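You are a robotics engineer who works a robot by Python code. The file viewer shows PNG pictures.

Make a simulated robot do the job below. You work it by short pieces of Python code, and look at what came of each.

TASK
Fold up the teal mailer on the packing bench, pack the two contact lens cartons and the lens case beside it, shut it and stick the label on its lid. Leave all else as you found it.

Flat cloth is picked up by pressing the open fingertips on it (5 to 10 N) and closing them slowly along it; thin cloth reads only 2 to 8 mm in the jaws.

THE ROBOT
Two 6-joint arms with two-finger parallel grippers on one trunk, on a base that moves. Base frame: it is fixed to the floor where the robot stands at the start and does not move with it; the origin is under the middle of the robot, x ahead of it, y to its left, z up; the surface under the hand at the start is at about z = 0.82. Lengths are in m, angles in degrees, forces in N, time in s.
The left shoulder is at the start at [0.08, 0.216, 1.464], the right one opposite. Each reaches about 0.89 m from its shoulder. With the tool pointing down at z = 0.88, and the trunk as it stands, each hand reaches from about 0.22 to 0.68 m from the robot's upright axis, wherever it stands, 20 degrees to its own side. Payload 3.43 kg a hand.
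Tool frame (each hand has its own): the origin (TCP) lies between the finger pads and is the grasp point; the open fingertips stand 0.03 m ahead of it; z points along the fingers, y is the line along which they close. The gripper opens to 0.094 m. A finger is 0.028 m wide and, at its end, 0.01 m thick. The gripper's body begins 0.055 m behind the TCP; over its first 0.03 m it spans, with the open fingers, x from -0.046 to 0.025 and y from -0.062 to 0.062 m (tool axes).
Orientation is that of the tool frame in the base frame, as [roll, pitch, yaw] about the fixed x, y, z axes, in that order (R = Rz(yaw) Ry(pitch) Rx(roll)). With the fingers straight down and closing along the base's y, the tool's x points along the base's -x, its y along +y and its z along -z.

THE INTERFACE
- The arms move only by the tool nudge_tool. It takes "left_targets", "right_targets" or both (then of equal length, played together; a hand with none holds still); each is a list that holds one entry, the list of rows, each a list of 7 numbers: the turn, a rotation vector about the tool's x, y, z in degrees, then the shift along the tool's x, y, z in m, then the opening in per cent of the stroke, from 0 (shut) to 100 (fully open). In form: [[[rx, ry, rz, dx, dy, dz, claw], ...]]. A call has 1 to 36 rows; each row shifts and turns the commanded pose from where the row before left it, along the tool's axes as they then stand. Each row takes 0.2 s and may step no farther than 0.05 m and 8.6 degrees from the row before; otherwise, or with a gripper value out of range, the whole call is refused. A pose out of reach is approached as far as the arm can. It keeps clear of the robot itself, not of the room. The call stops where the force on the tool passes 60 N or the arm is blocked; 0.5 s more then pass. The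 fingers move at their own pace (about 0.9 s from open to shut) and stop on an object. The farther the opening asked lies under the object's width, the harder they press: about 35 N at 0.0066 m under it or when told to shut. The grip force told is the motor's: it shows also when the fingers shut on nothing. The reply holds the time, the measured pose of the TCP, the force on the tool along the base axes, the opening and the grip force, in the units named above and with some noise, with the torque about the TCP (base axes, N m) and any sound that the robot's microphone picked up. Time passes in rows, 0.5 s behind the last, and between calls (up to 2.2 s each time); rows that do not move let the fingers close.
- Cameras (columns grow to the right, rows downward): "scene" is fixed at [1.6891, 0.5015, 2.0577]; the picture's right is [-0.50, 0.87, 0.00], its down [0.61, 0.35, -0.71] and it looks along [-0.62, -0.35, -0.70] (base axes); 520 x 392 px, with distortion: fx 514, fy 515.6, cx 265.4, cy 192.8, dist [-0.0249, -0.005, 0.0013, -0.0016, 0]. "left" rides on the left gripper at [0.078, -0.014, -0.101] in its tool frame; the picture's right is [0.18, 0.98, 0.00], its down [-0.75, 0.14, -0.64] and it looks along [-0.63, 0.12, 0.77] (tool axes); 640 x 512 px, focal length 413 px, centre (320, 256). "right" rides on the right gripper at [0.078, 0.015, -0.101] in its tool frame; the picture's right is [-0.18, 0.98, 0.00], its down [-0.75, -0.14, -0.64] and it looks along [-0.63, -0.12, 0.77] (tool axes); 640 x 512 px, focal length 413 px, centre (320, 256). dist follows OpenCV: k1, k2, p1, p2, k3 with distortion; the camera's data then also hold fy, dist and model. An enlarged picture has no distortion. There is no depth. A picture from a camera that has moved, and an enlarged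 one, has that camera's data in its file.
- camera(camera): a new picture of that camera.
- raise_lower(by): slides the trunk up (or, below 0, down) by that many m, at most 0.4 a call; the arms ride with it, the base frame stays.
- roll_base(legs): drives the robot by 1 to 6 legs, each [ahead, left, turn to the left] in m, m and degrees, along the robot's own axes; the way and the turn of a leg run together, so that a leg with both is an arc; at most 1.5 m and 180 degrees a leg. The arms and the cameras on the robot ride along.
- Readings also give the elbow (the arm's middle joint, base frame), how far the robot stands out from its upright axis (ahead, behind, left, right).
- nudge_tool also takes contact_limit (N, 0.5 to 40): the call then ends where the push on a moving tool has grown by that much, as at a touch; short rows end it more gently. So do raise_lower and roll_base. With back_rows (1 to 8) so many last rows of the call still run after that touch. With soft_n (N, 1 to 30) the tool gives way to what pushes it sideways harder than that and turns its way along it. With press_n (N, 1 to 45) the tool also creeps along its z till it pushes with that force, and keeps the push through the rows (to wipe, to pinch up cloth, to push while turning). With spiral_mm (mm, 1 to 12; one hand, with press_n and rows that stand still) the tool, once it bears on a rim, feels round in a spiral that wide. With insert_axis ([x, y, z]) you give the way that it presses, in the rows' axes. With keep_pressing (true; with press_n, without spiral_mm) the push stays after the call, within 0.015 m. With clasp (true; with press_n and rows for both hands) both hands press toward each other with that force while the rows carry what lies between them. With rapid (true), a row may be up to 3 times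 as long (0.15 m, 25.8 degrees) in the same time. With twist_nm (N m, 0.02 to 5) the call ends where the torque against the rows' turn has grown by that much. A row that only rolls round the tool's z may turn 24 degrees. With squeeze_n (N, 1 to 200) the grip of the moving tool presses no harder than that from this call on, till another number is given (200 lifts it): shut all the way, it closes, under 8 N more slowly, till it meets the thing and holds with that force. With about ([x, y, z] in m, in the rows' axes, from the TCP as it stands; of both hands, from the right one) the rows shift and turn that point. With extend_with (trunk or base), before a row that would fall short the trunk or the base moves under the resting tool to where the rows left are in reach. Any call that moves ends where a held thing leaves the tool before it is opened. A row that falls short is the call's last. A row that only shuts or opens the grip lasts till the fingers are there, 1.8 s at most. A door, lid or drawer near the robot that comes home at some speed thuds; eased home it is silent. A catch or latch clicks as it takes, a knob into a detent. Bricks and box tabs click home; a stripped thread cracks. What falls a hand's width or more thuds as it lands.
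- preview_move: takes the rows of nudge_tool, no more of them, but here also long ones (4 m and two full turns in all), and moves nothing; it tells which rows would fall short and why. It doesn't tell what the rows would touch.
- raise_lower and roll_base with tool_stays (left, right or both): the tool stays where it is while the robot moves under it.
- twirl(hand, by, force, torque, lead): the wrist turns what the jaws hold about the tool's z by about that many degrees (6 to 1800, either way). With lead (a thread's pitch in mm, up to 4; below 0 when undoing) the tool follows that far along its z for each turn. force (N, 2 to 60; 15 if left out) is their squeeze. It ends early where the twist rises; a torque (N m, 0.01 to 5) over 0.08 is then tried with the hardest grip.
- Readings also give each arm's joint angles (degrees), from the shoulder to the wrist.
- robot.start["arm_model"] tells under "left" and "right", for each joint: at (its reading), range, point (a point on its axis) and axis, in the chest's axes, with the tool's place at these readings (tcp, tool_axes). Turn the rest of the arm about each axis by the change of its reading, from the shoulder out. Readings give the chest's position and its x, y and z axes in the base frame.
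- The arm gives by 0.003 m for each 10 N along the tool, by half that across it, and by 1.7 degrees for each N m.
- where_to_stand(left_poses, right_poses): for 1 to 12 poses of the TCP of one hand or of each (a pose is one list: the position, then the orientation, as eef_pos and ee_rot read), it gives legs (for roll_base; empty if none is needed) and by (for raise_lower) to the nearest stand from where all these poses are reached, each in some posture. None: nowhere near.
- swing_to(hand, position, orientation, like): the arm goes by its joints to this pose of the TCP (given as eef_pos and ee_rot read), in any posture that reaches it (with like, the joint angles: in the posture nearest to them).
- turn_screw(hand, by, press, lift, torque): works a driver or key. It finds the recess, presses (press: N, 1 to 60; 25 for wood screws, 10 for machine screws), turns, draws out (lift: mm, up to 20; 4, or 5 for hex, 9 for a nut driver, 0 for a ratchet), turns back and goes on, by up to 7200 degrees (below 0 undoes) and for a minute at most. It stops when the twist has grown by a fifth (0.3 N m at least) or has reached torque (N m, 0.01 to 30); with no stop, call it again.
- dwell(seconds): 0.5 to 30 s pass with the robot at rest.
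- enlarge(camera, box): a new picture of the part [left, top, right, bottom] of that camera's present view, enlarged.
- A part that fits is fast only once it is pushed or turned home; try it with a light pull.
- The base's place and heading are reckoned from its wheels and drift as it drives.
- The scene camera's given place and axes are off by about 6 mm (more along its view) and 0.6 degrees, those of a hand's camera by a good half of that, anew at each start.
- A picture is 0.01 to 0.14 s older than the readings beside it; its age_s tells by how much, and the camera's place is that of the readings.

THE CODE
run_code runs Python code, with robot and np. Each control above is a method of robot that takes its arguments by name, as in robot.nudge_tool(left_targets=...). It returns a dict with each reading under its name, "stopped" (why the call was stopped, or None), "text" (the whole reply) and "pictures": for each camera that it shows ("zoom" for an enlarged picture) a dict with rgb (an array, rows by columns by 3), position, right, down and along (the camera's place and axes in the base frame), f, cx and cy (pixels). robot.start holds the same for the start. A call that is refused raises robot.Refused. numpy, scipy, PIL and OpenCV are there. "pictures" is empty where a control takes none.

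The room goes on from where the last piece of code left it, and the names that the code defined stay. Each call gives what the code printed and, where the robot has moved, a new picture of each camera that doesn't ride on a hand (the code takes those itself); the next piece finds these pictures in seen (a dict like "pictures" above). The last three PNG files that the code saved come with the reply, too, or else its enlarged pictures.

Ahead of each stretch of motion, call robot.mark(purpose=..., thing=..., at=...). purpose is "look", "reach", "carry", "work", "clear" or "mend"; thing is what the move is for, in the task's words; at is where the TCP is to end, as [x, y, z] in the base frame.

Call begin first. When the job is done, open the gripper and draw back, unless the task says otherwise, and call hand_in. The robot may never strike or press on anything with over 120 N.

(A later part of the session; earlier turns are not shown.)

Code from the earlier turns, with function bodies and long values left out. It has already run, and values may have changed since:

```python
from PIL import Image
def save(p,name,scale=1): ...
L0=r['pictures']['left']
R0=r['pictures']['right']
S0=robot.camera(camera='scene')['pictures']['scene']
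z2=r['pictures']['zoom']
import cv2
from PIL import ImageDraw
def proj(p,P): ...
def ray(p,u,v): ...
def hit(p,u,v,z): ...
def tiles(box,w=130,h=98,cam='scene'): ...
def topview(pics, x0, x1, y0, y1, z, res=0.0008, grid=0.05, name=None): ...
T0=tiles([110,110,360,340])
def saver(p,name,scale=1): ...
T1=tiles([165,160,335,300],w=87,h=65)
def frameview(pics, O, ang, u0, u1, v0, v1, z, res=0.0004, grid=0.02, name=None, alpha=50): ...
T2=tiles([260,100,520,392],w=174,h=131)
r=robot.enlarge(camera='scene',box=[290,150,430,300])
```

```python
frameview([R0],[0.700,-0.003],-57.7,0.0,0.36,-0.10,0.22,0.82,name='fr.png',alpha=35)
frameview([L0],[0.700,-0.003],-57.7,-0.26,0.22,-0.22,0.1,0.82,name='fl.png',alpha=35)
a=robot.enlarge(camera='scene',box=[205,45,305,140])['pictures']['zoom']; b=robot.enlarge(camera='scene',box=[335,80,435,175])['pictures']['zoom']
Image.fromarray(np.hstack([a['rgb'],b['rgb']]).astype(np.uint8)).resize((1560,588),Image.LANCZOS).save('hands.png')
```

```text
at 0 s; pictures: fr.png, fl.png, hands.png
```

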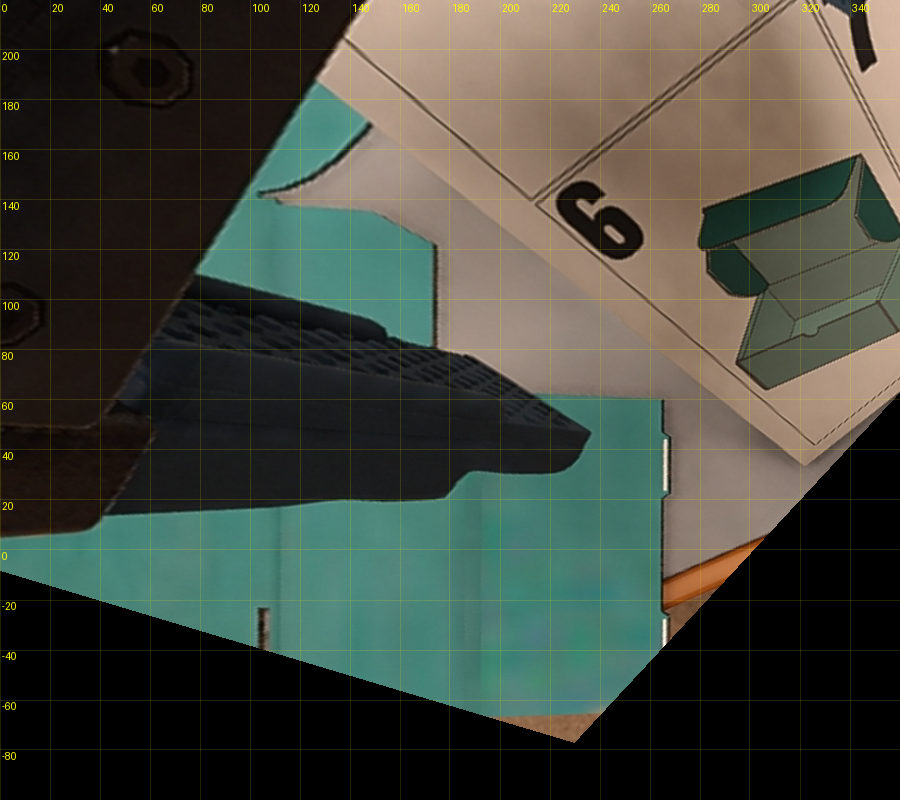

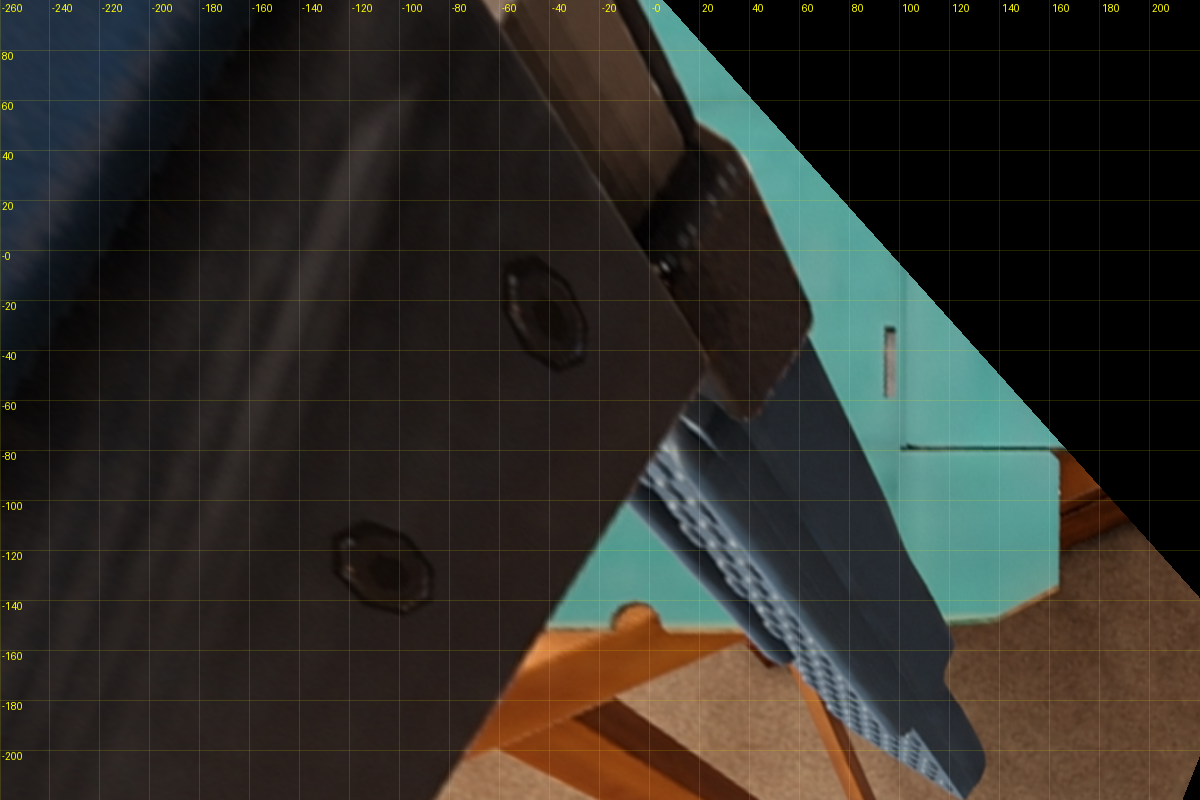

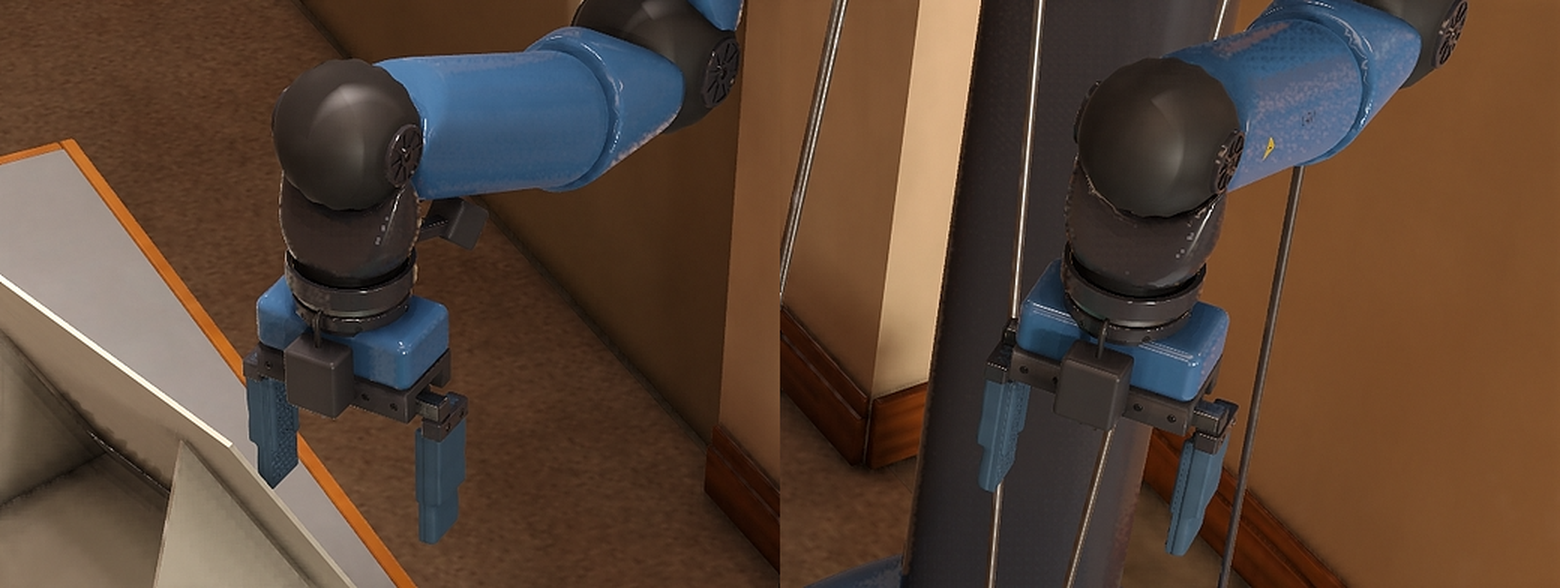

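```python
from scipy.spatial.transform import Rotation as Rot, Slerp
from scipy.optimize import least_squares
AM=robot.start['arm_model']
def fk(hand,q,full=False):
    m=AM[hand]; R=np.eye(3); t=np.zeros(3); pts=[]
    for i in range(7):
        ax=np.array(m['axis'][i],float); p=np.array(m['point'][i],float)
        pts.append(R@p+t)
        if np.linalg.norm(ax)<0.5: continue
        Ri=Rot.from_rotvec(ax/np.linalg.norm(ax)*np.radians(q[i]-m['at'][i])).as_matrix()
        t=t+R@(p-Ri@p); R=R@Ri
    P=R@np.array(m['tcp'])+t; A=R@np.array(m['tool_axes']).T
    return (P,A,pts) if full else (P,A)
IDX=[0,1,3,4,5,6]
def ik(hand,P,A,q0=None):
    m=AM[hand]; q0=np.array(m['at'] if q0 is None else q0,float); rg=np.array(m['range'])[IDX]
    def f(x):
        q=np.zeros(7); q[IDX]=x; p,a=fk(hand,q)
        return np.r_[(p-P)*1000,Rot.from_matrix(a@A.T).as_rotvec()*200]
    s=least_squares(f,np.clip(q0[IDX],rg[:,0]+.01,rg[:,1]-.01),bounds=(rg[:,0],rg[:,1]))
    q=np.zeros(7); q[IDX]=s.x
    return q,np.linalg.norm(s.fun)
def Rz(a): return Rot.from_euler('z',a,degrees=True).as_matrix()
def Rx(a): return Rot.from_euler('x',a,degrees=True).as_matrix()
def Ry(a): return Rot.from_euler('y',a,degrees=True).as_matrix()
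# blank frame (u right, v away, z up). DOWN: fingers down, closing along u, camera toward -v
DOWN=np.array([[0,-1,0],[-1,0,0],[0,0,-1]],float).T
def ori(fwd=0,side=0,yaw=0):
    # yaw about vertical first, then fingers tilted toward +v by fwd, toward +u by side
    return Ry(-side)@Rx(fwd)@Rz(yaw)@DOWN
print(ori(30)[:,2],ori(0,30)[:,2],np.linalg.det(DOWN))
B2R=np.array([[0,1,0],[-1,0,0],[0,0,1]],float)
def test(hand,tip,A,d,zc,lat=0):
    tcp=np.array(tip)/1000-0.03*A[:,2]
    P=B2R@tcp+np.array([d,lat,0.818-zc]); q,e=ik(hand,P,B2R@A); pts=fk(hand,q,True)[2]
    return np.round(q[IDX]).astype(int),round(e,1),'elb z %.2f'%(pts[3][2]+zc)
tests=[('right',(55,15,0),ori()),('right',(55,-40,0),ori(15)),('left',(35,-130,-20),ori(50)),('left',(-30,-40,55),ori(50)),
('left',(-150,-90,40),ori()),('left',(-125,107,0),ori()),('left',(-255,-30,-15),ori(0,45)),('left',(-70,0,130),ori()),('left',(-100,0,0),ori()),
('left',(-120,225,0),ori(10)),('left',(-100,70,200),ori(30)),('right',(255,-30,-15),ori(0,-45)),('left',(-50,305,0),ori(0,0,90))]
for d,zc in [(0.48,1.463),(0.48,1.40),(0.52,1.40)]:
    print(d,zc)
    for h,t,A in tests: print('  ',h,t,*test(h,t,A,d,zc))
# board corners
def tri(obs):
    M=np.zeros((3,3)); b=np.zeros(3)
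    for p,u,v in obs:
        d=ray(p,u,v); Q=np.eye(3)-np.outer(d,d); M+=Q; b+=Q@p['position']
    return np.linalg.solve(M,b)
c_bl=hit(z2,885/2,570/2,0.82); print('board bottom left',c_bl)
# board's left edge lies in the vertical plane of the foot's left edge
c_rl=hit(z2,675/2,692/2,0.82); print('foot rear left',c_rl, 'foot rear right',hit(z2,331/2,405/2,0.82))
n=np.cross(c_rl-c_bl,[0,0,1]); d=ray(z2,699/2,349/2); c_tl=z2['position']+d*((c_bl-z2['position'])@n)/(d@n); print('top left',c_tl)
print('top right',hit(z2,326/2,78/2,c_tl[2]))
```

```text
[ 0.         0.5       -0.8660254] [ 0.5        0.        -0.8660254] 1.0
0.48 1.463
   right (55, 15, 0) [-21  16  68   0 -84  21] 0.0 elb z 1.12
   right (55, -40, 0) [-28  -2  89  -7 -74  29] 0.0 elb z 1.10
   left (35, -130, -20) [-70  -8  77 -55 -62  95] 0.0 elb z 1.10
   left (-30, -40, 55) [-46 -14  96 -44 -52  64] 0.0 elb z 1.10
   left (-150, -90, 40) [-12  -6 102   0 -96  12] 0.0 elb z 1.10
   left (-125, 107, 0) [-10  31  44   0 -75  10] 0.0 elb z 1.17
   left (-255, -30, -15) [ 29  18  48  38 -92 -37] 0.0 elb z 1.13
   left (-70, 0, 130) [ -20   12   96    0 -109   20] 0.0 elb z 1.12
   left (-100, 0, 0) [-16  11  75   0 -86  16] 0.0 elb z 1.11
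   left (-120, 225, 0) [ -9  48  12  -2 -46  10] 31.7 elb z 1.25
   left (-100, 70, 200) [-18   6 112  -9 -89  16] 0.0 elb z 1.11
   right (255, -30, -15) [ 29  18  48  38 -92 -37] 0.0 elb z 1.13
   left (-50, 305, 0) [-13  52  12   0 -46 103] 117.6 elb z 1.27
0.48 1.4
   right (55, 15, 0) [-21  14  81   0 -96  21] 0.0 elb z 1.06
   right (55, -40, 0) [-28  -3 101  -7 -85  28] 0.0 elb z 1.04
   left (35, -130, -20) [-70 -12  93 -51 -69  85] 0.0 elb z 1.04
   left (-30, -40, 55) [-46 -15 109 -39 -61  55] 0.0 elb z 1.04
   left (-150, -90, 40) [ -12   -5  112    0 -107   12] 0.0 elb z 1.04
   left (-125, 107, 0) [-10  27  62   0 -89  10] 0.0 elb z 1.09
   left (-255, -30, -15) [  29   13   69   39 -103  -27] 0.0 elb z 1.05
   left (-70, 0, 130) [ -20   13  105    0 -115   20] 14.6 elb z 1.06
   left (-100, 0, 0) [-16  10  88   0 -97  16] 0.0 elb z 1.05
   left (-120, 225, 0) [ -9  53  12  -2 -55  10] 3.4 elb z 1.21
   left (-100, 70, 200) [ -18   10  119   -9 -100   14] 0.0 elb z 1.05
   right (255, -30, -15) [  29   13   68   39 -103  -27] 0.0 elb z 1.05
   left (-50, 305, 0) [-13  56  12   0 -53 103] 91.5 elb z 1.23
0.52 1.4
   right (55, 15, 0) [-19  21  72   0 -93  19] 0.0 elb z 1.07
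   right (55, -40, 0) [-25   3  95  -6 -84  25] 0.0 elb z 1.04
   left (35, -130, -20) [-63 -10  90 -50 -63  79] 0.0 elb z 1.04
   left (-30, -40, 55) [-40 -11 105 -36 -58  50] 0.0 elb z 1.04
   left (-150, -90, 40) [ -11    1  106    0 -107   11] 0.0 elb z 1.04
   left (-125, 107, 0) [ -9  36  46   0 -83   9] 0.0 elb z 1.13
   left (-255, -30, -15) [ 27  19  59  40 -99 -28] 0.0 elb z 1.07
   left (-70, 0, 130) [ -18   20   96    0 -115   18] 5.5 elb z 1.07
   left (-100, 0, 0) [-15  16  79   0 -95  15] 0.0 elb z 1.06
   left (-120, 225, 0) [ -9  54  12  -2 -52  10] 30.7 elb z 1.22
   left (-100, 70, 200) [-16  16 111  -8 -98  13] 0.0 elb z 1.06
   right (255, -30, -15) [ 27  19  59  40 -99 -28] 0.0 elb z 1.07
   left (-50, 305, 0) [-13  57  12   0 -50 103] 119.6 elb z 1.23
board bottom left [ 0.44956527 -0.20804916  0.82      ]
foot rear left [ 0.62768229 -0.26851955  0.82      ] foot rear right [ 0.4920728 -0.665148   0.82     ]
top left [ 0.59234008 -0.25652094  1.08411059]
top right [ 0.45564406 -0.64956737  1.08411059]
at 0 s; pictures: none, as the robot has not moved
```

```python
ST=dict(robot.start)
def upd(r):
    for k,v in r.items():
        if k not in('pictures',): ST[k]=v
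    return r
def twist_leg(target):
    x,y,h=ST['robot x, y, heading']; t=(Rz(-h)@np.array([target[0]-x,target[1]-y,0]))[:2]; th=np.radians(target[2]-h)
    if abs(th)<1e-3: return [float(t[0]),float(t[1]),0.0]
    V=np.array([[np.sin(th),-(1-np.cos(th))],[1-np.cos(th),np.sin(th)]])/th
    a=np.linalg.solve(V,t); return [float(a[0]),float(a[1]),float(np.degrees(th))]
leg=twist_leg([0.443,0.410,-57.7]); print(leg)
robot.mark(purpose='reach',thing='teal mailer',at=[0.48,-0.12,1.0])
r=upd(robot.roll_base(legs=[leg])); print(r['text'])
L1=robot.camera(camera='left')['pictures']['left']; R1=robot.camera(camera='right')['pictures']['right']
saver(L1,'l.png',1.6); saver(R1,'r.png',1.6)
```

```text
[0.201375312612291, 0.5980390771886901, -57.90000000000001]
time: 3.6
left_eef_pos: [0.8254, 0.1384, 0.9858]
left_ee_rot: [-180.0, 0.0, 122.5]
left_wrist_force: [-0.5, 0.2, 1.4]
left_ft_torque: [0.0, 0.0, 0.0]
left_width: 0.0939
left_finger_force: 0.0
left_joint angles: [-5.0, -0.2, 0.0, 113.1, 0.0, -112.9, 5.0]
left_elbow: [0.6854, 0.4108, 1.1004]
right_eef_pos: [0.4841, -0.1358, 1.0004]
right_ee_rot: [179.8, 0.1, 122.5]
right_wrist_force: [0.4, -0.2, -0.1]
right_ft_torque: [0.0, 0.0, 0.03]
right_width: 0.0937
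right_finger_force: 0.1
right_joint angles: [4.9, 7.8, 0.0, 106.2, 0.0, -114.0, -4.9]
right_elbow: [0.3426, 0.1353, 1.1107]
trunk travel left (down, up): [-0.795, 0.045]
robot x, y, heading: [0.442, 0.3937, -57.3]
stands out: [0.515, 0.374, 0.356, 0.357]
chest position: [0.4416, 0.3934, 1.4643]
chest axes: [[0.5374, -0.8433, 0.0003], [0.8433, 0.5374, 0.0015], [-0.0014, -0.0006, 1.0]]
cut short: leg 1
at 4 s; pictures: scene, l.png, r.png
```

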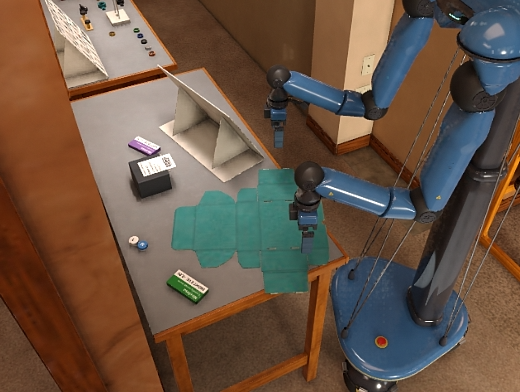

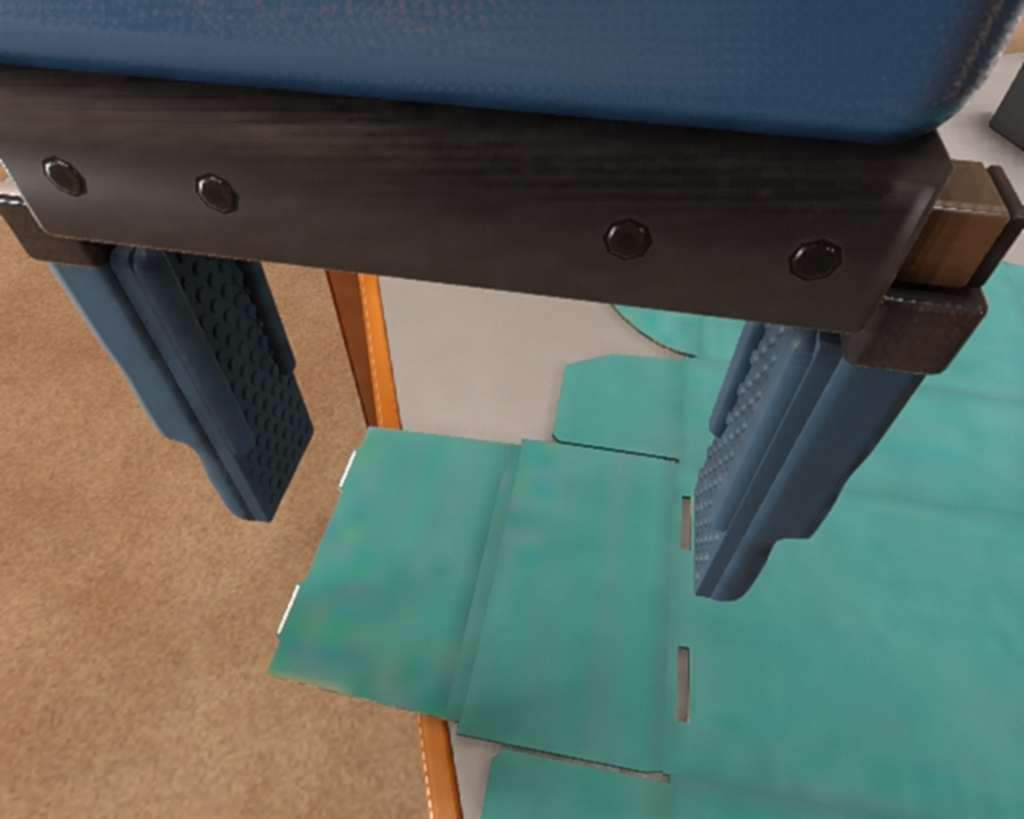

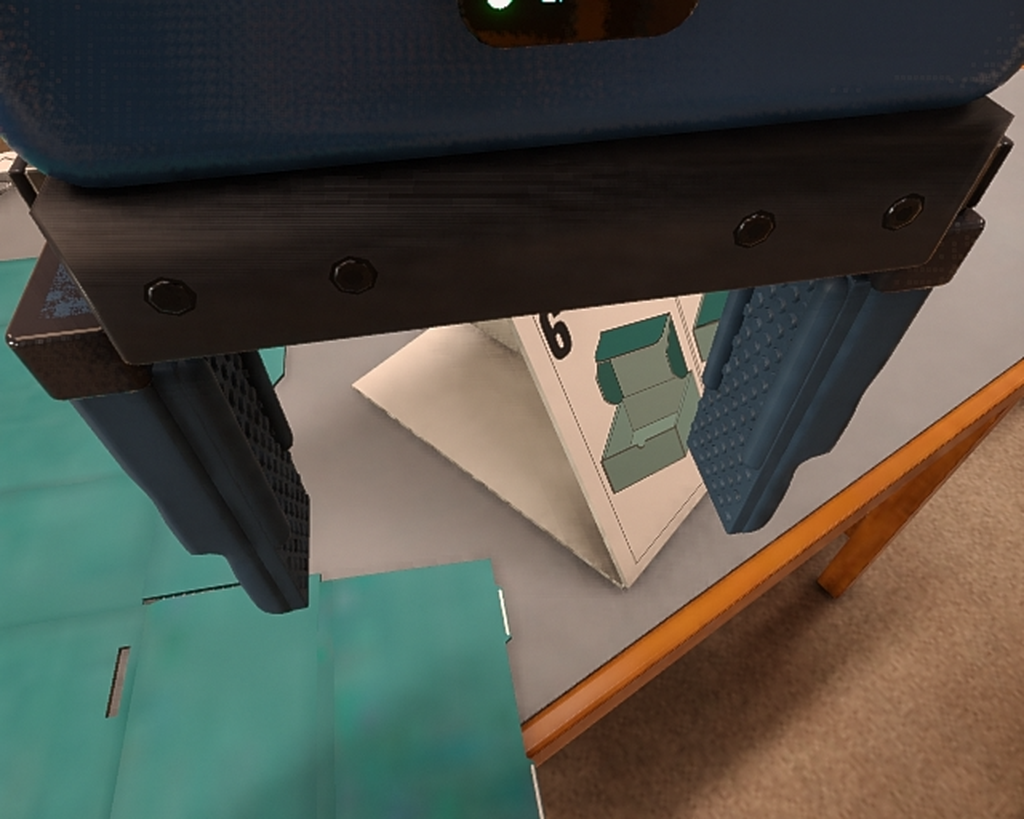

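```python
print(r['stopped'], list(r.keys()))
print(robot.dwell.__doc__)
O=[0.699,0.004]; ANG=-57.7
a=frameview([L1],O,ANG,-0.28,0.06,-0.13,0.32,0.82,name='fl.png',alpha=35)
b=frameview([R1],O,ANG,-0.04,0.34,-0.10,0.32,0.82,name='fr.png',alpha=35)
S1=robot.enlarge(camera='scene',box=[300,200,460,392])['pictures']['zoom']; save(S1,'z2.png',2)
```

```text
None ['stopped', 'text', 'time', 'left_eef_pos', 'left_ee_rot', 'left_wrist_force', 'left_ft_torque', 'left_width', 'left_finger_force', 'left_joint angles', 'left_elbow', 'right_eef_pos', 'right_ee_rot', 'right_wrist_force', 'right_ft_torque', 'right_width', 'right_finger_force', 'right_joint angles', 'right_elbow', 'trunk travel left (down, up)', 'robot x, y, heading', 'stands out', 'chest position', 'chest axes', 'cut short', 'pictures']
None
at 4 s; pictures: fl.png, fr.png, z2.png
```

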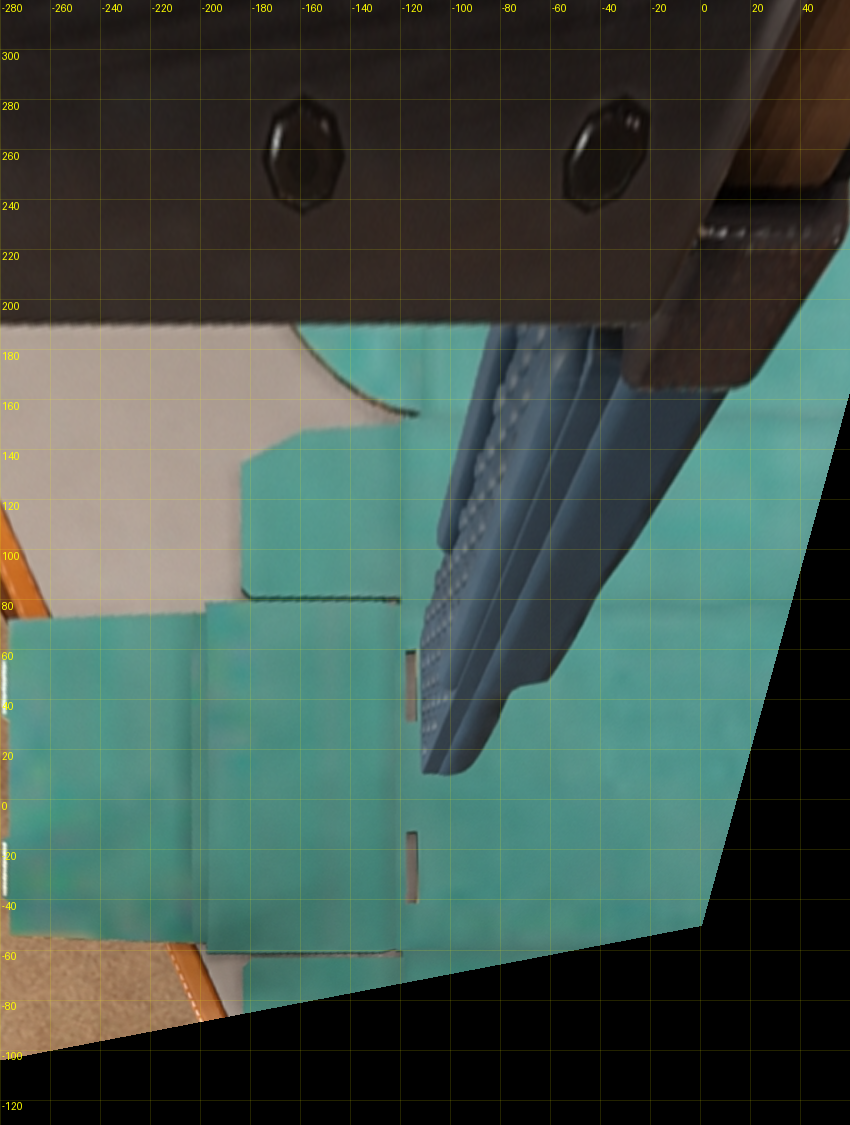

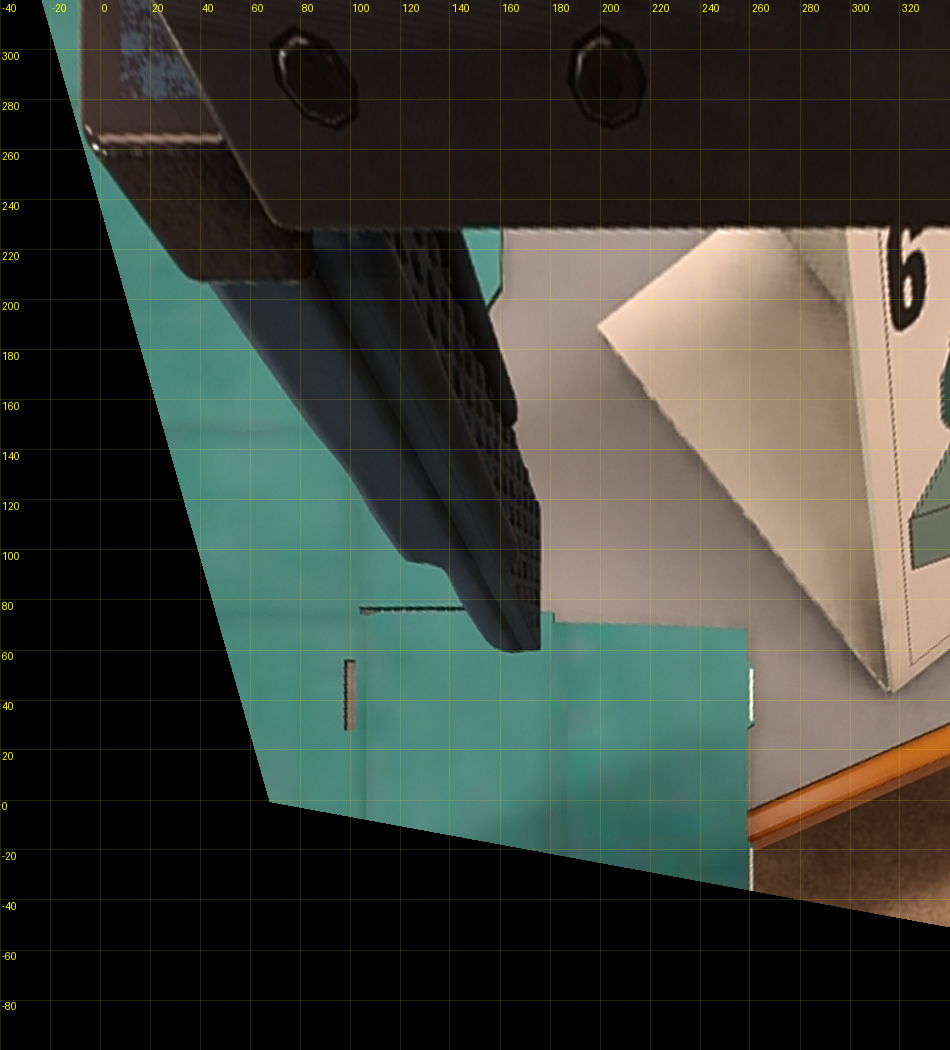

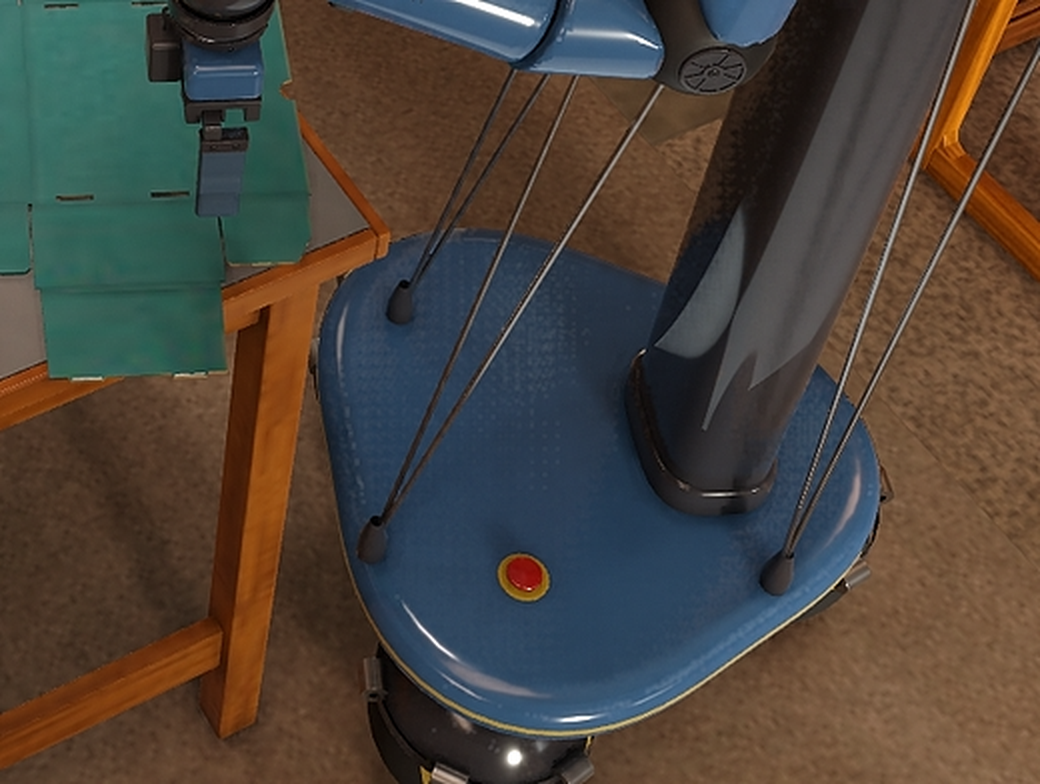

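```python
def pose(hand,st=None):
    st=st or ST
    return np.array(st[hand+'_eef_pos'],float),Rot.from_euler('xyz',st[hand+'_ee_rot'],degrees=True).as_matrix()
out=[]
for hand,p in(('left',L1),('right',R1)):
    P,A=pose(hand); w=ST[hand+'_width']/2
    print(hand,'cam in tool',A.T@(p['position']-P),A.T@p['right'],A.T@p['down'],A.T@p['along'])
    row=[]
    for s in(-1,1):
        pts=np.array([[0.014,s*w,0.03],[-0.014,s*w,0.03]])@A.T+P
        uv=proj(p,pts); c=uv.mean(0); box=[int(c[0]-65),int(c[1]-52),int(c[0]+65),int(c[1]+52)]
        z=robot.enlarge(camera=hand,box=box)['pictures']['zoom']
        im=Image.fromarray(z['rgb'].astype(np.uint8)); d=ImageDraw.Draw(im)
        for q in proj(z,pts): d.ellipse([q[0]-3,q[1]-3,q[0]+3,q[1]+3],outline='red')
        print(s,proj(z,pts),z['f'],z['cx'],z['cy'])
        row.append(np.array(im))
    out.append(np.hstack(row))
Image.fromarray(np.vstack(out)).save('tips.png')
```

```text
left cam in tool [ 0.07572927 -0.01352954 -0.1001    ] [ 0.18519582  0.98270577 -0.0014    ] [-0.75248663  0.14096565 -0.6433    ] [-0.63193995  0.12018015  0.7656    ]
-1 [[317.25333249  79.39622719]
 [326.05836947 434.69064214]] 2035.3 989.5 713.8
1 [[391.46110069 106.44510393]
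 [254.77292301 411.9432801 ]] 2035.3 -275.7 507.1
right cam in tool [ 0.07735264  0.01451976 -0.09898508] [-0.18450627  0.98289278  0.00255297] [-0.75429998 -0.13990655 -0.64137675] [-0.63007516 -0.1202498   0.76718578]
-1 [[253.31622579 105.83248204]
 [389.82774777 407.59352888]] 2035.3 925.5 472.6
1 [[325.54735675  84.35658663]
 [318.10960717 434.7809711 ]] 2035.3 -334.8 679.4
at 4 s; pictures: tips.png
```

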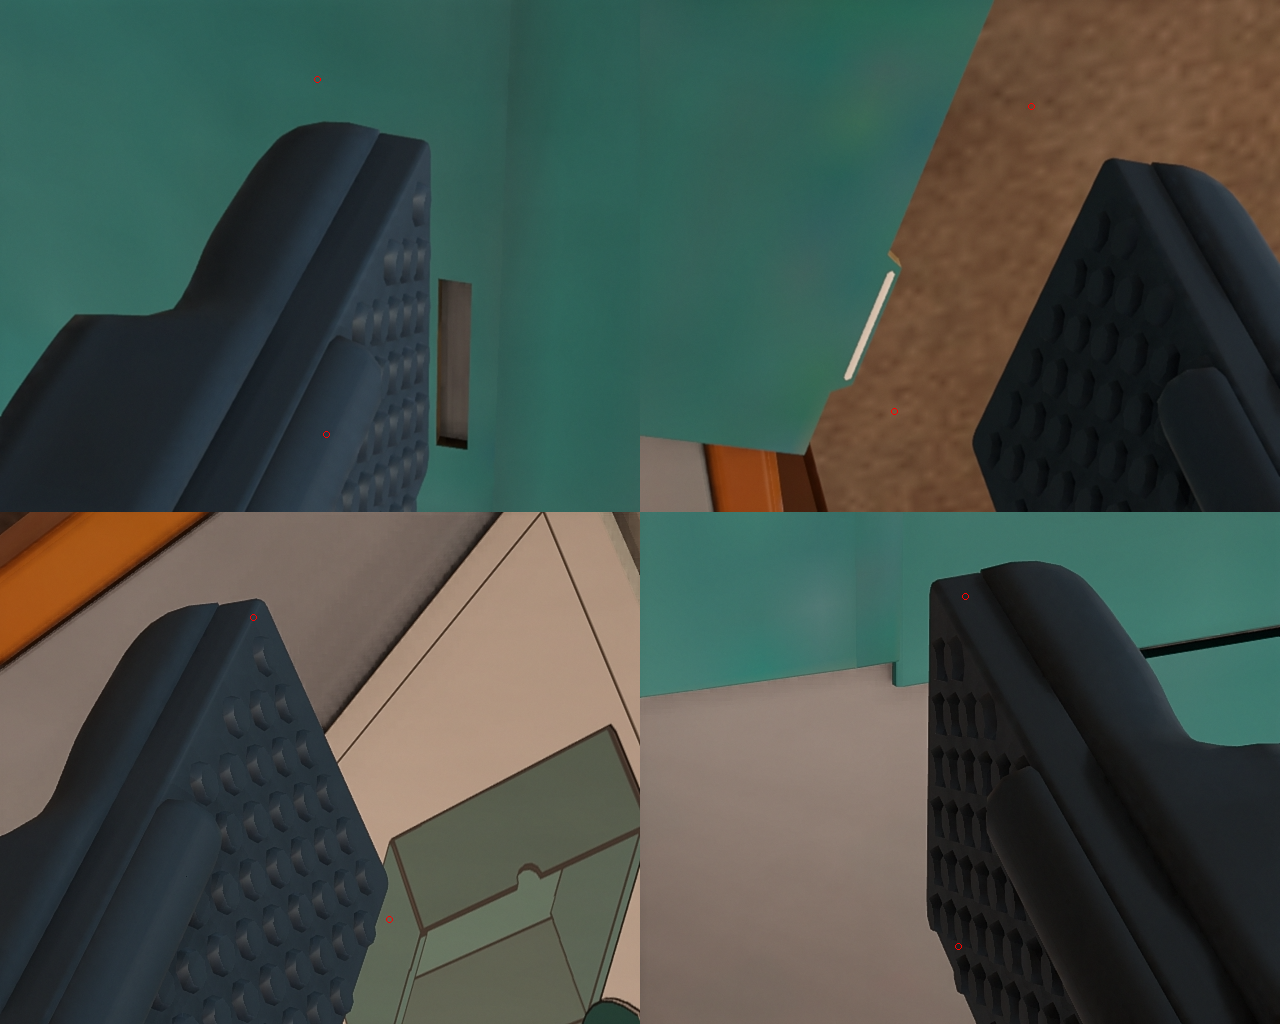

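```python
TL1=tiles([0,0,640,330],w=214,h=171,cam='left'); TR1=tiles([0,0,640,330],w=214,h=171,cam='right')
print(len(TL1),[np.round(t['position'],4) for t in TL1[:4]])
a=frameview(TL1,O,ANG,-0.29,-0.09,-0.09,0.19,0.82,res=0.0002,name='fl.png',alpha=35,grid=0.01)
b=frameview(TR1,O,ANG,0.07,0.28,-0.04,0.23,0.82,res=0.0002,name='fr.png',alpha=35,grid=0.01)
```

```text
8 [array([0.7733, 0.195 , 1.0859]), array([0.7733, 0.195 , 1.0859]), array([0.7733, 0.195 , 1.0859]), array([0.7733, 0.195 , 1.0859])]
at 4 s; pictures: fl.png, fr.png
```

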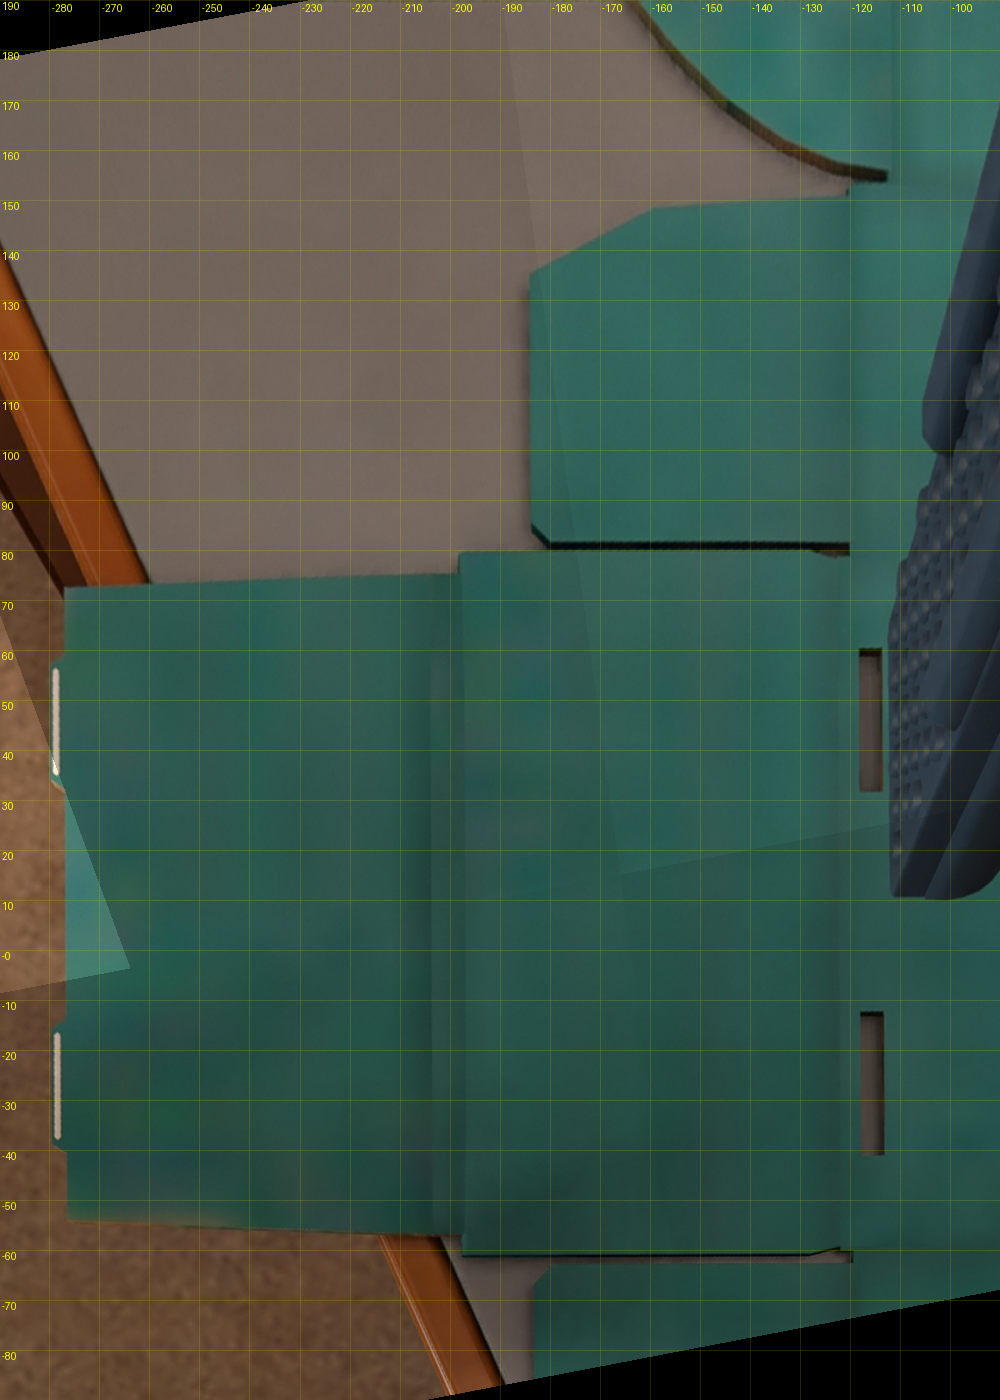

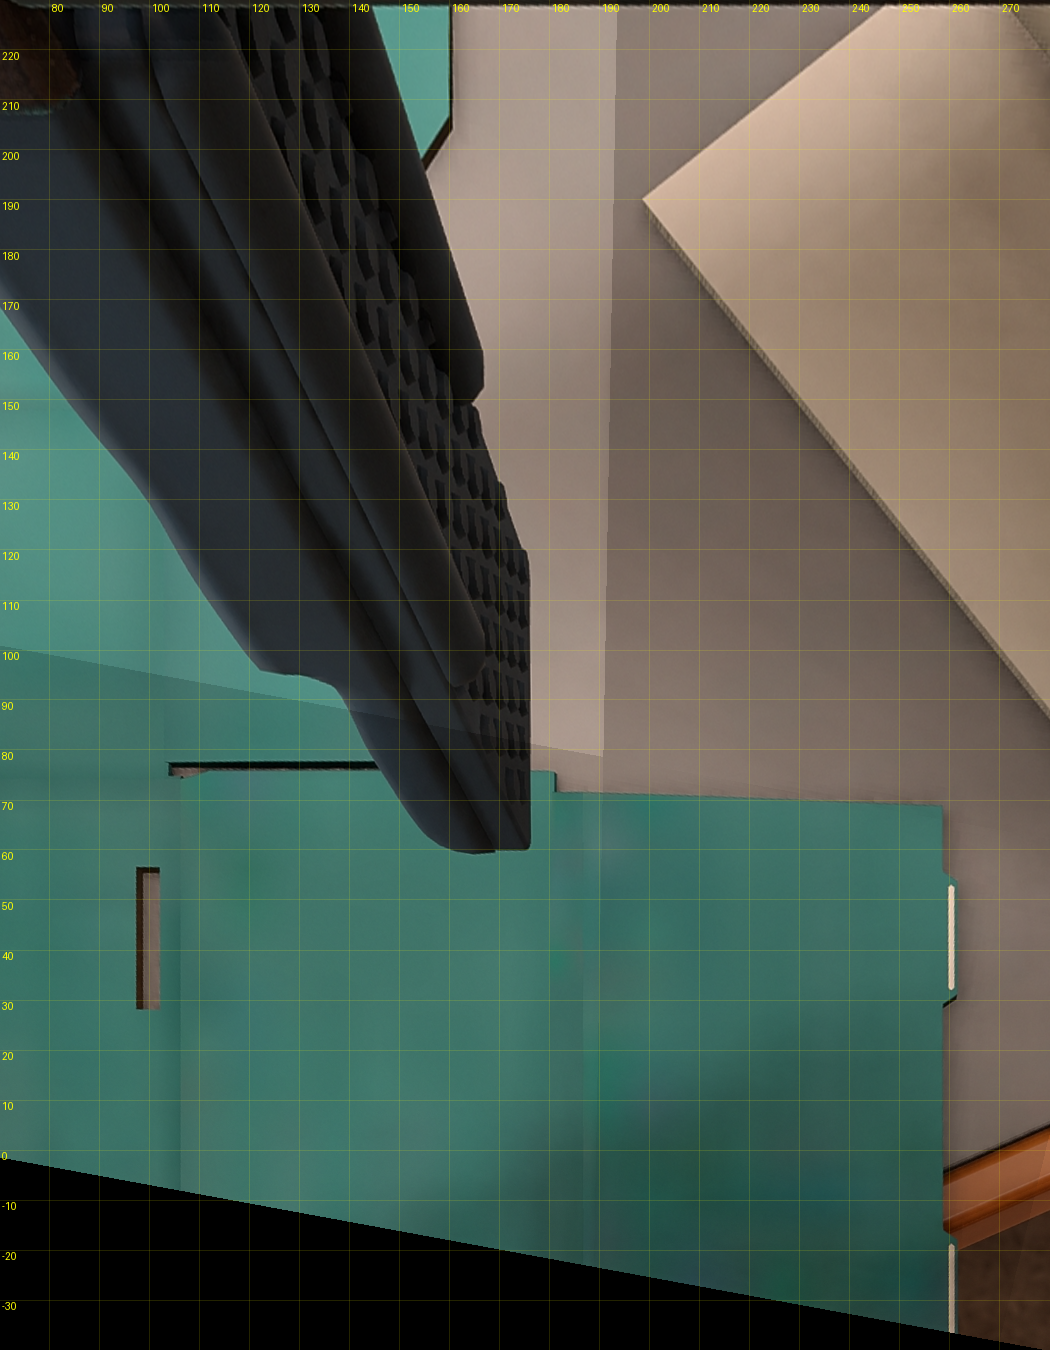

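```python
NOM={'left':dict(position=np.array([0.0777,-0.0145,-0.101]),right=np.array([0.1833,0.983,0]),down=np.array([-0.7539,0.1405,-0.6419]),along=np.array([-0.6309,0.1177,0.7668])),
     'right':dict(position=np.array([0.0777,0.0145,-0.101]),right=np.array([-0.1833,0.983,0]),down=np.array([-0.7539,-0.1405,-0.6419]),along=np.array([-0.6309,-0.1177,0.7668]))}
def corr(p,c):
    M=np.stack([p['right'],p['down'],p['along']],1); M2=M@Rot.from_rotvec(c[:3]).as_matrix()
    q=dict(p); q['position']=p['position']+M@c[3:6]; q['right'],q['down'],q['along']=M2.T
    return q
def frame(O,ang,z):
    ev=np.array([np.cos(np.radians(ang)),np.sin(np.radians(ang)),0]); eu=np.array([ev[1],-ev[0],0])
    return np.array([O[0],O[1],z]),np.stack([eu,ev,[0,0,1]],1)
tipobs=[('left',1,-1,(430,141),989.5,713.8),('left',-1,-1,(428,470),989.5,713.8),('left',1,1,(468,157),-275.7,507.1),('left',-1,1,(332,442),-275.7,507.1),
('right',1,-1,(263,86),925.5,472.6),('right',-1,-1,(388,371),925.5,472.6),('right',1,1,(290,68),-334.8,679.4),('right',-1,1,(287,410),-334.8,679.4)]
o0,F0=frame(O,ANG,0.82)
OBS=[]  # hand, picture, pixel, model point, stand index
def addobs(hand,p,meas,model,k,o=o0,F=F0):
    OBS.append((hand,{x:p[x] for x in p if x!='rgb'},proj(p,o+F@np.array([meas[0],meas[1],0])/1000),np.array(model,float),k))
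for meas,model in [((-115.8,46),(-102,36.4)),((-115.6,-26.7),(-102,-36.4)),((-198.3,79.7),(-184.3,70.4)),((-197.5,-61),(-184.3,-70.4)),((-277.1,72.4),(-263.3,63.4)),((-276.4,-54),(-263.3,-63.4)),((-184,135.4),(-170.2,126)),((-120.3,152.5),(-106.5,143))]: addobs('left',TL1[0],meas,model,1)
for meas,model in [((99.7,42.3),(102,36.4)),((181.3,75.8),(184.3,70.4)),((258.7,68.8),(263.3,63.4)),((160.3,206),(164.5,202))]: addobs('right',TR1[0],meas,model,1)
oa,Fa=frame([0.7,-0.003],-57.7,0.82)
for meas,model in [((96.3,-44.8),(102,-36.4)),((-5.5,-141.5),(0,-132.5)),((164,-135),(170.2,-126))]: addobs('left',L0,meas,model,0,oa,Fa)
for meas,model in [((105.5,-23.3),(102,-22.1)),((265.3,59.7),(263.3,63.4)),((174,122),(170.2,126)),((103,142.5),(98,145))]: addobs('right',R0,meas,model,0,oa,Fa)
ZOBS=[]
def solve(verbose=True):
    def f(x):
        c={'left':x[0:6],'right':x[6:12]}; res=[]
        for h,sx,sy,px,cx,cy in tipobs:
            p=corr(dict(NOM[h],f=2035.3,cx=cx,cy=cy),c[h])
            res+=list((proj(p,np.array([sx*x[12],sy*(0.0469+x[13]),0.03]))-px)/4)
        for h,p,px,m,k in OBS:
            o,F=frame(x[16+3*k:18+3*k],x[18+3*k],x[14])
            res+=list((proj(corr(p,c[h]),o+F@np.array([m[0],m[1],0])*x[15]/1000)-px)/(1.0 if k else 2.0))
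        for h in c: res+=list(c[h][:3]/0.007)+list(c[h][3:]/0.004)
        res+=[(x[12]-0.0135)/0.001,x[13]/0.0005,(x[14]-0.82)/0.01,(x[15]-1)/0.008]+[(x[14]-z)/0.0005 for z in ZOBS]
        return np.array(res)
    nk=max(o[4] for o in OBS)+1
    x0=np.r_[np.zeros(12),0.0135,0,0.82,1,[0.7,0,-57.7]*nk]
    s=least_squares(f,x0,x_scale=np.r_[np.ones(16)*0.01,[0.01,0.01,1]*nk]); x=s.x
    if verbose: print(np.round(x,4)); print(np.round(s.fun,1))
    return x
x=solve(); CAL={'left':x[0:6],'right':x[6:12]}
```

```text
[ 5.4000e-03 -5.2000e-03  3.2000e-03 -5.0000e-03 -7.0000e-04 -6.0000e-04
 -2.1000e-03 -9.4000e-03  9.0000e-04  2.2000e-03  1.2000e-03 -2.7000e-03
  1.3600e-02 -0.0000e+00  8.1640e-01  1.0079e+00  7.0170e-01 -1.8000e-03
 -5.8099e+01  7.0870e-01 -6.0000e-04 -5.7874e+01]
[-0.1  0.4 -0.   1.3 -0.  -0.9  0.1  0.1 -0.6  0.5  0.6  0.7 -0.3  0.1
  0.1 -2.3  0.1 -0.7  0.5 -0.9 -1.1  0.   0.1  0.3 -0.9  0.8 -0.  -0.7
  0.3  0.4  0.7  0.3  0.6  0.1  1.6  0.2 -0.3  1.  -1.9 -0.5  0.6  0.1
 -0.   0.4  0.4  0.1  0.  -0.4 -1.1  0.1 -0.5 -0.   0.4 -0.4  0.8 -0.7
  0.5 -1.3 -0.2 -0.2 -0.3 -1.3  0.1  0.6  0.3 -0.7  0.1 -0.  -0.4  1. ]
at 4 s; pictures: none, as the robot has not moved
```

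```python
from scipy.interpolate import PchipInterpolator
BO,BF=frame(x[19:21],x[21],x[14])
def W(p): return BO+BF@np.asarray(p,float)/1000
def Bl(P): return (np.asarray(P)-BO)@BF*1000
def tip(hand):
    P,A=pose(hand); return Bl(P+0.03*A[:,2]),BF.T@A
OPEN={'left':94.,'right':94.}
def plan(hand,wps,n=None,step=40,rstep=7.5,ease=True,start=None):
    # wps: (fingertip middle in mm, orientation, opening in mm) in the blank frame
    p0,A0=start or tip(hand); Ps=[p0]; As=[A0]; Ws=[OPEN[hand]]
    for w in wps:
        Ps.append(np.array(w[0],float)); As.append(As[-1] if len(w)<2 or w[1] is None else w[1]); Ws.append(Ws[-1] if len(w)<3 or w[2] is None else w[2])
    Ps=np.array(Ps); R=Rot.from_matrix(np.array(As))
    c=[max(np.linalg.norm(Ps[i+1]-Ps[i])/step,np.degrees((R[i].inv()*R[i+1]).magnitude())/rstep,0.05) for i in range(len(Ps)-1)]
    s=np.r_[0,np.cumsum(c)]
    fp=PchipInterpolator(s,Ps); fr=Slerp(s,R)
    def sample(n):
        t=np.arange(n+1)/n
        if ease and n>3:
            v=np.minimum(1,np.minimum(np.arange(1,n+1),np.arange(n,0,-1))*0.5); t=np.r_[0,np.cumsum(v)]/v.sum()
        t=np.clip(t*s[-1],0,s[-1]); return fp(t),fr(t).as_matrix(),np.interp(t,s,Ws)
    k=n or max(1,int(np.ceil(s[-1]+(1 if ease and s[-1]>2.5 else 0))))
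    while True:
        P,A,Wd=sample(k); rows=torows(P,A,Wd)
        if max(np.linalg.norm(r[3:6]) for r in rows)<0.0495 and max(np.linalg.norm(r[:3]) for r in rows)<8.5: break
        k+=1
    return rows,P,A
def torows(P,A,Wd):
    rows=[]
    for i in range(len(P)-1):
        t0=P[i]/1000-0.03*A[i][:,2]; t1=P[i+1]/1000-0.03*A[i+1][:,2]
        rows.append([float(v) for v in np.r_[np.degrees(Rot.from_matrix(A[i].T@A[i+1]).as_rotvec()),A[i].T@(t1-t0),np.clip(Wd[i+1]/0.94,0,100)]])
    return rows
def show(r=None):
    if r is not None:
        extra=[l for l in r['text'].split('\n') if not l.startswith(('left_','right_','chest','stands','trunk','robot x'))]
        print(' | '.join(extra),'| stopped:',r['stopped'])
    for h in('left','right'):
        p,A=tip(h); print(' ',h,'tip',np.round(p,1),'z',np.round(A[:,2],3),'y',np.round(A[:,1],3),'w %.1f'%(ST[h+'_width']*1000),'grip',ST[h+'_finger_force'],'F',np.round(np.array(ST[h+'_wrist_force'])@BF,1),'T',np.round(np.array(ST[h+'_ft_torque'])@BF,2))
def mk(left=None,right=None,n=None,step=40,rstep=7.5,ease=True):
    d={h:w for h,w in(('left',left),('right',right)) if w}
    n=max([n or 0]+[len(plan(h,w,n,step,rstep,ease)[0]) for h,w in d.items()])
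    return {h+'_targets':[plan(h,w,n,step,rstep,ease)[0]] for h,w in d.items()}
def prev(**k):
    print(robot.preview_move(**mk(**k))['text'])
def go(left=None,right=None,n=None,step=40,rstep=7.5,ease=True,still=0,**kw):
    a=mk(left,right,n,step,rstep,ease)
    for k in a:
        a[k][0]+=[[0,0,0,0,0,0,a[k][0][-1][6]]]*still
    r=upd(robot.nudge_tool(**a,**kw))
    for k in a: OPEN[k.split('_')[0]]=a[k][0][-1][6]*0.94
    show(r); return r
def mark(purpose,thing,p): robot.mark(purpose=purpose,thing=thing,at=[round(float(v),3) for v in W(p)+[0,0,0.03]])
def cam(hand):
    p=robot.camera(camera=hand)['pictures'][hand]
    return corr(p,CAL[hand]) if hand in CAL else p
def zoom(hand,box):
    p=robot.enlarge(camera=hand,box=[int(b) for b in box])['pictures']['zoom']
    return corr(p,CAL[hand]) if hand in CAL else p
upd({k:v for k,v in robot.camera(camera='left').items()})
show()
Lw=[((-90,-10,50),ori(),60),((-68,0,8),ori(),44)]
Rw=[((150,-120,90),ori(30),40),((70,-168,10),ori(50),0)]
prev(left=Lw,right=Rw)
```

```text
left tip [-172.8  -55.7  139.4] z [ 0.  0. -1.] y [-1.    -0.007 -0.   ] w 93.9 grip 0.0 F [ 0.3 -0.4  1.4] T [0. 0. 0.]
  right tip [262.   -4.9 154. ] z [-0.004  0.002 -1.   ] y [-1.    -0.007  0.003] w 93.7 grip 0.1 F [-0.2  0.4 -0.1] T [0.   0.   0.03]
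right hand would fall short: row 8, 9 (row 8: the arm would meet the robot's body; short by 0.016 m and 2.0 degrees; no clear posture reaches the last pose from here; it does with the base 0.0 m ahead and 0.1 to the left; it does with the tool turned by [13.0, 8.0, 0.0] degrees about the base axes; with extend_with the robot looks for a place from which the rows are in reach)
at 4 s; pictures: scene
```

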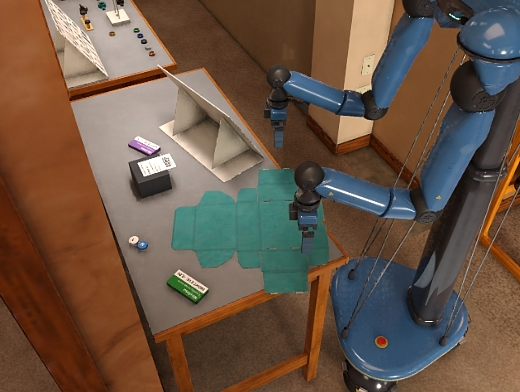

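```python
AF=Rz(20)@ori(45)
Rw=[((160,-110,90),Rz(10)@ori(25),40),((80,-163,8),AF,0)]
a=mk(left=Lw,right=Rw); t=robot.preview_move(**a)['text']; print(t)
print(robot.preview_move(**mk(right=Rw+[((80,-163,-25),),((75,-135,-22),)]))['text'])
if 'short' not in t:
    mark('reach','teal mailer',(-68,0,8))
    r=go(left=Lw,right=Rw)
    L2=cam('left'); R2=cam('right'); saver(L2,'l.png',1.6); saver(R2,'r.png',1.6)
```

```text
every row is in reach
every row is in reach
time: 6.0 | left joints allow a turn about the tool's z of: [190.0, -150.0] | right joints allow a turn about the tool's z of: [110.0, -230.0] | stopped: None
  left tip [-70.7   2.4   7.4] z [-0.002  0.002 -1.   ] y [-1.    -0.001  0.002] w 44.1 grip 0.0 F [-0.5 -0.   0. ] T [-0.02  0.01  0.04]
  right tip [  78.2 -161.5    5.8] z [-0.239  0.664 -0.708] y [-0.941 -0.338  0.   ] w 0.0 grip 27.4 F [ 0.5 -0.2  0.3] T [ 0.03  0.01 -0.03]
at 6 s; pictures: scene, l.png, r.png
```

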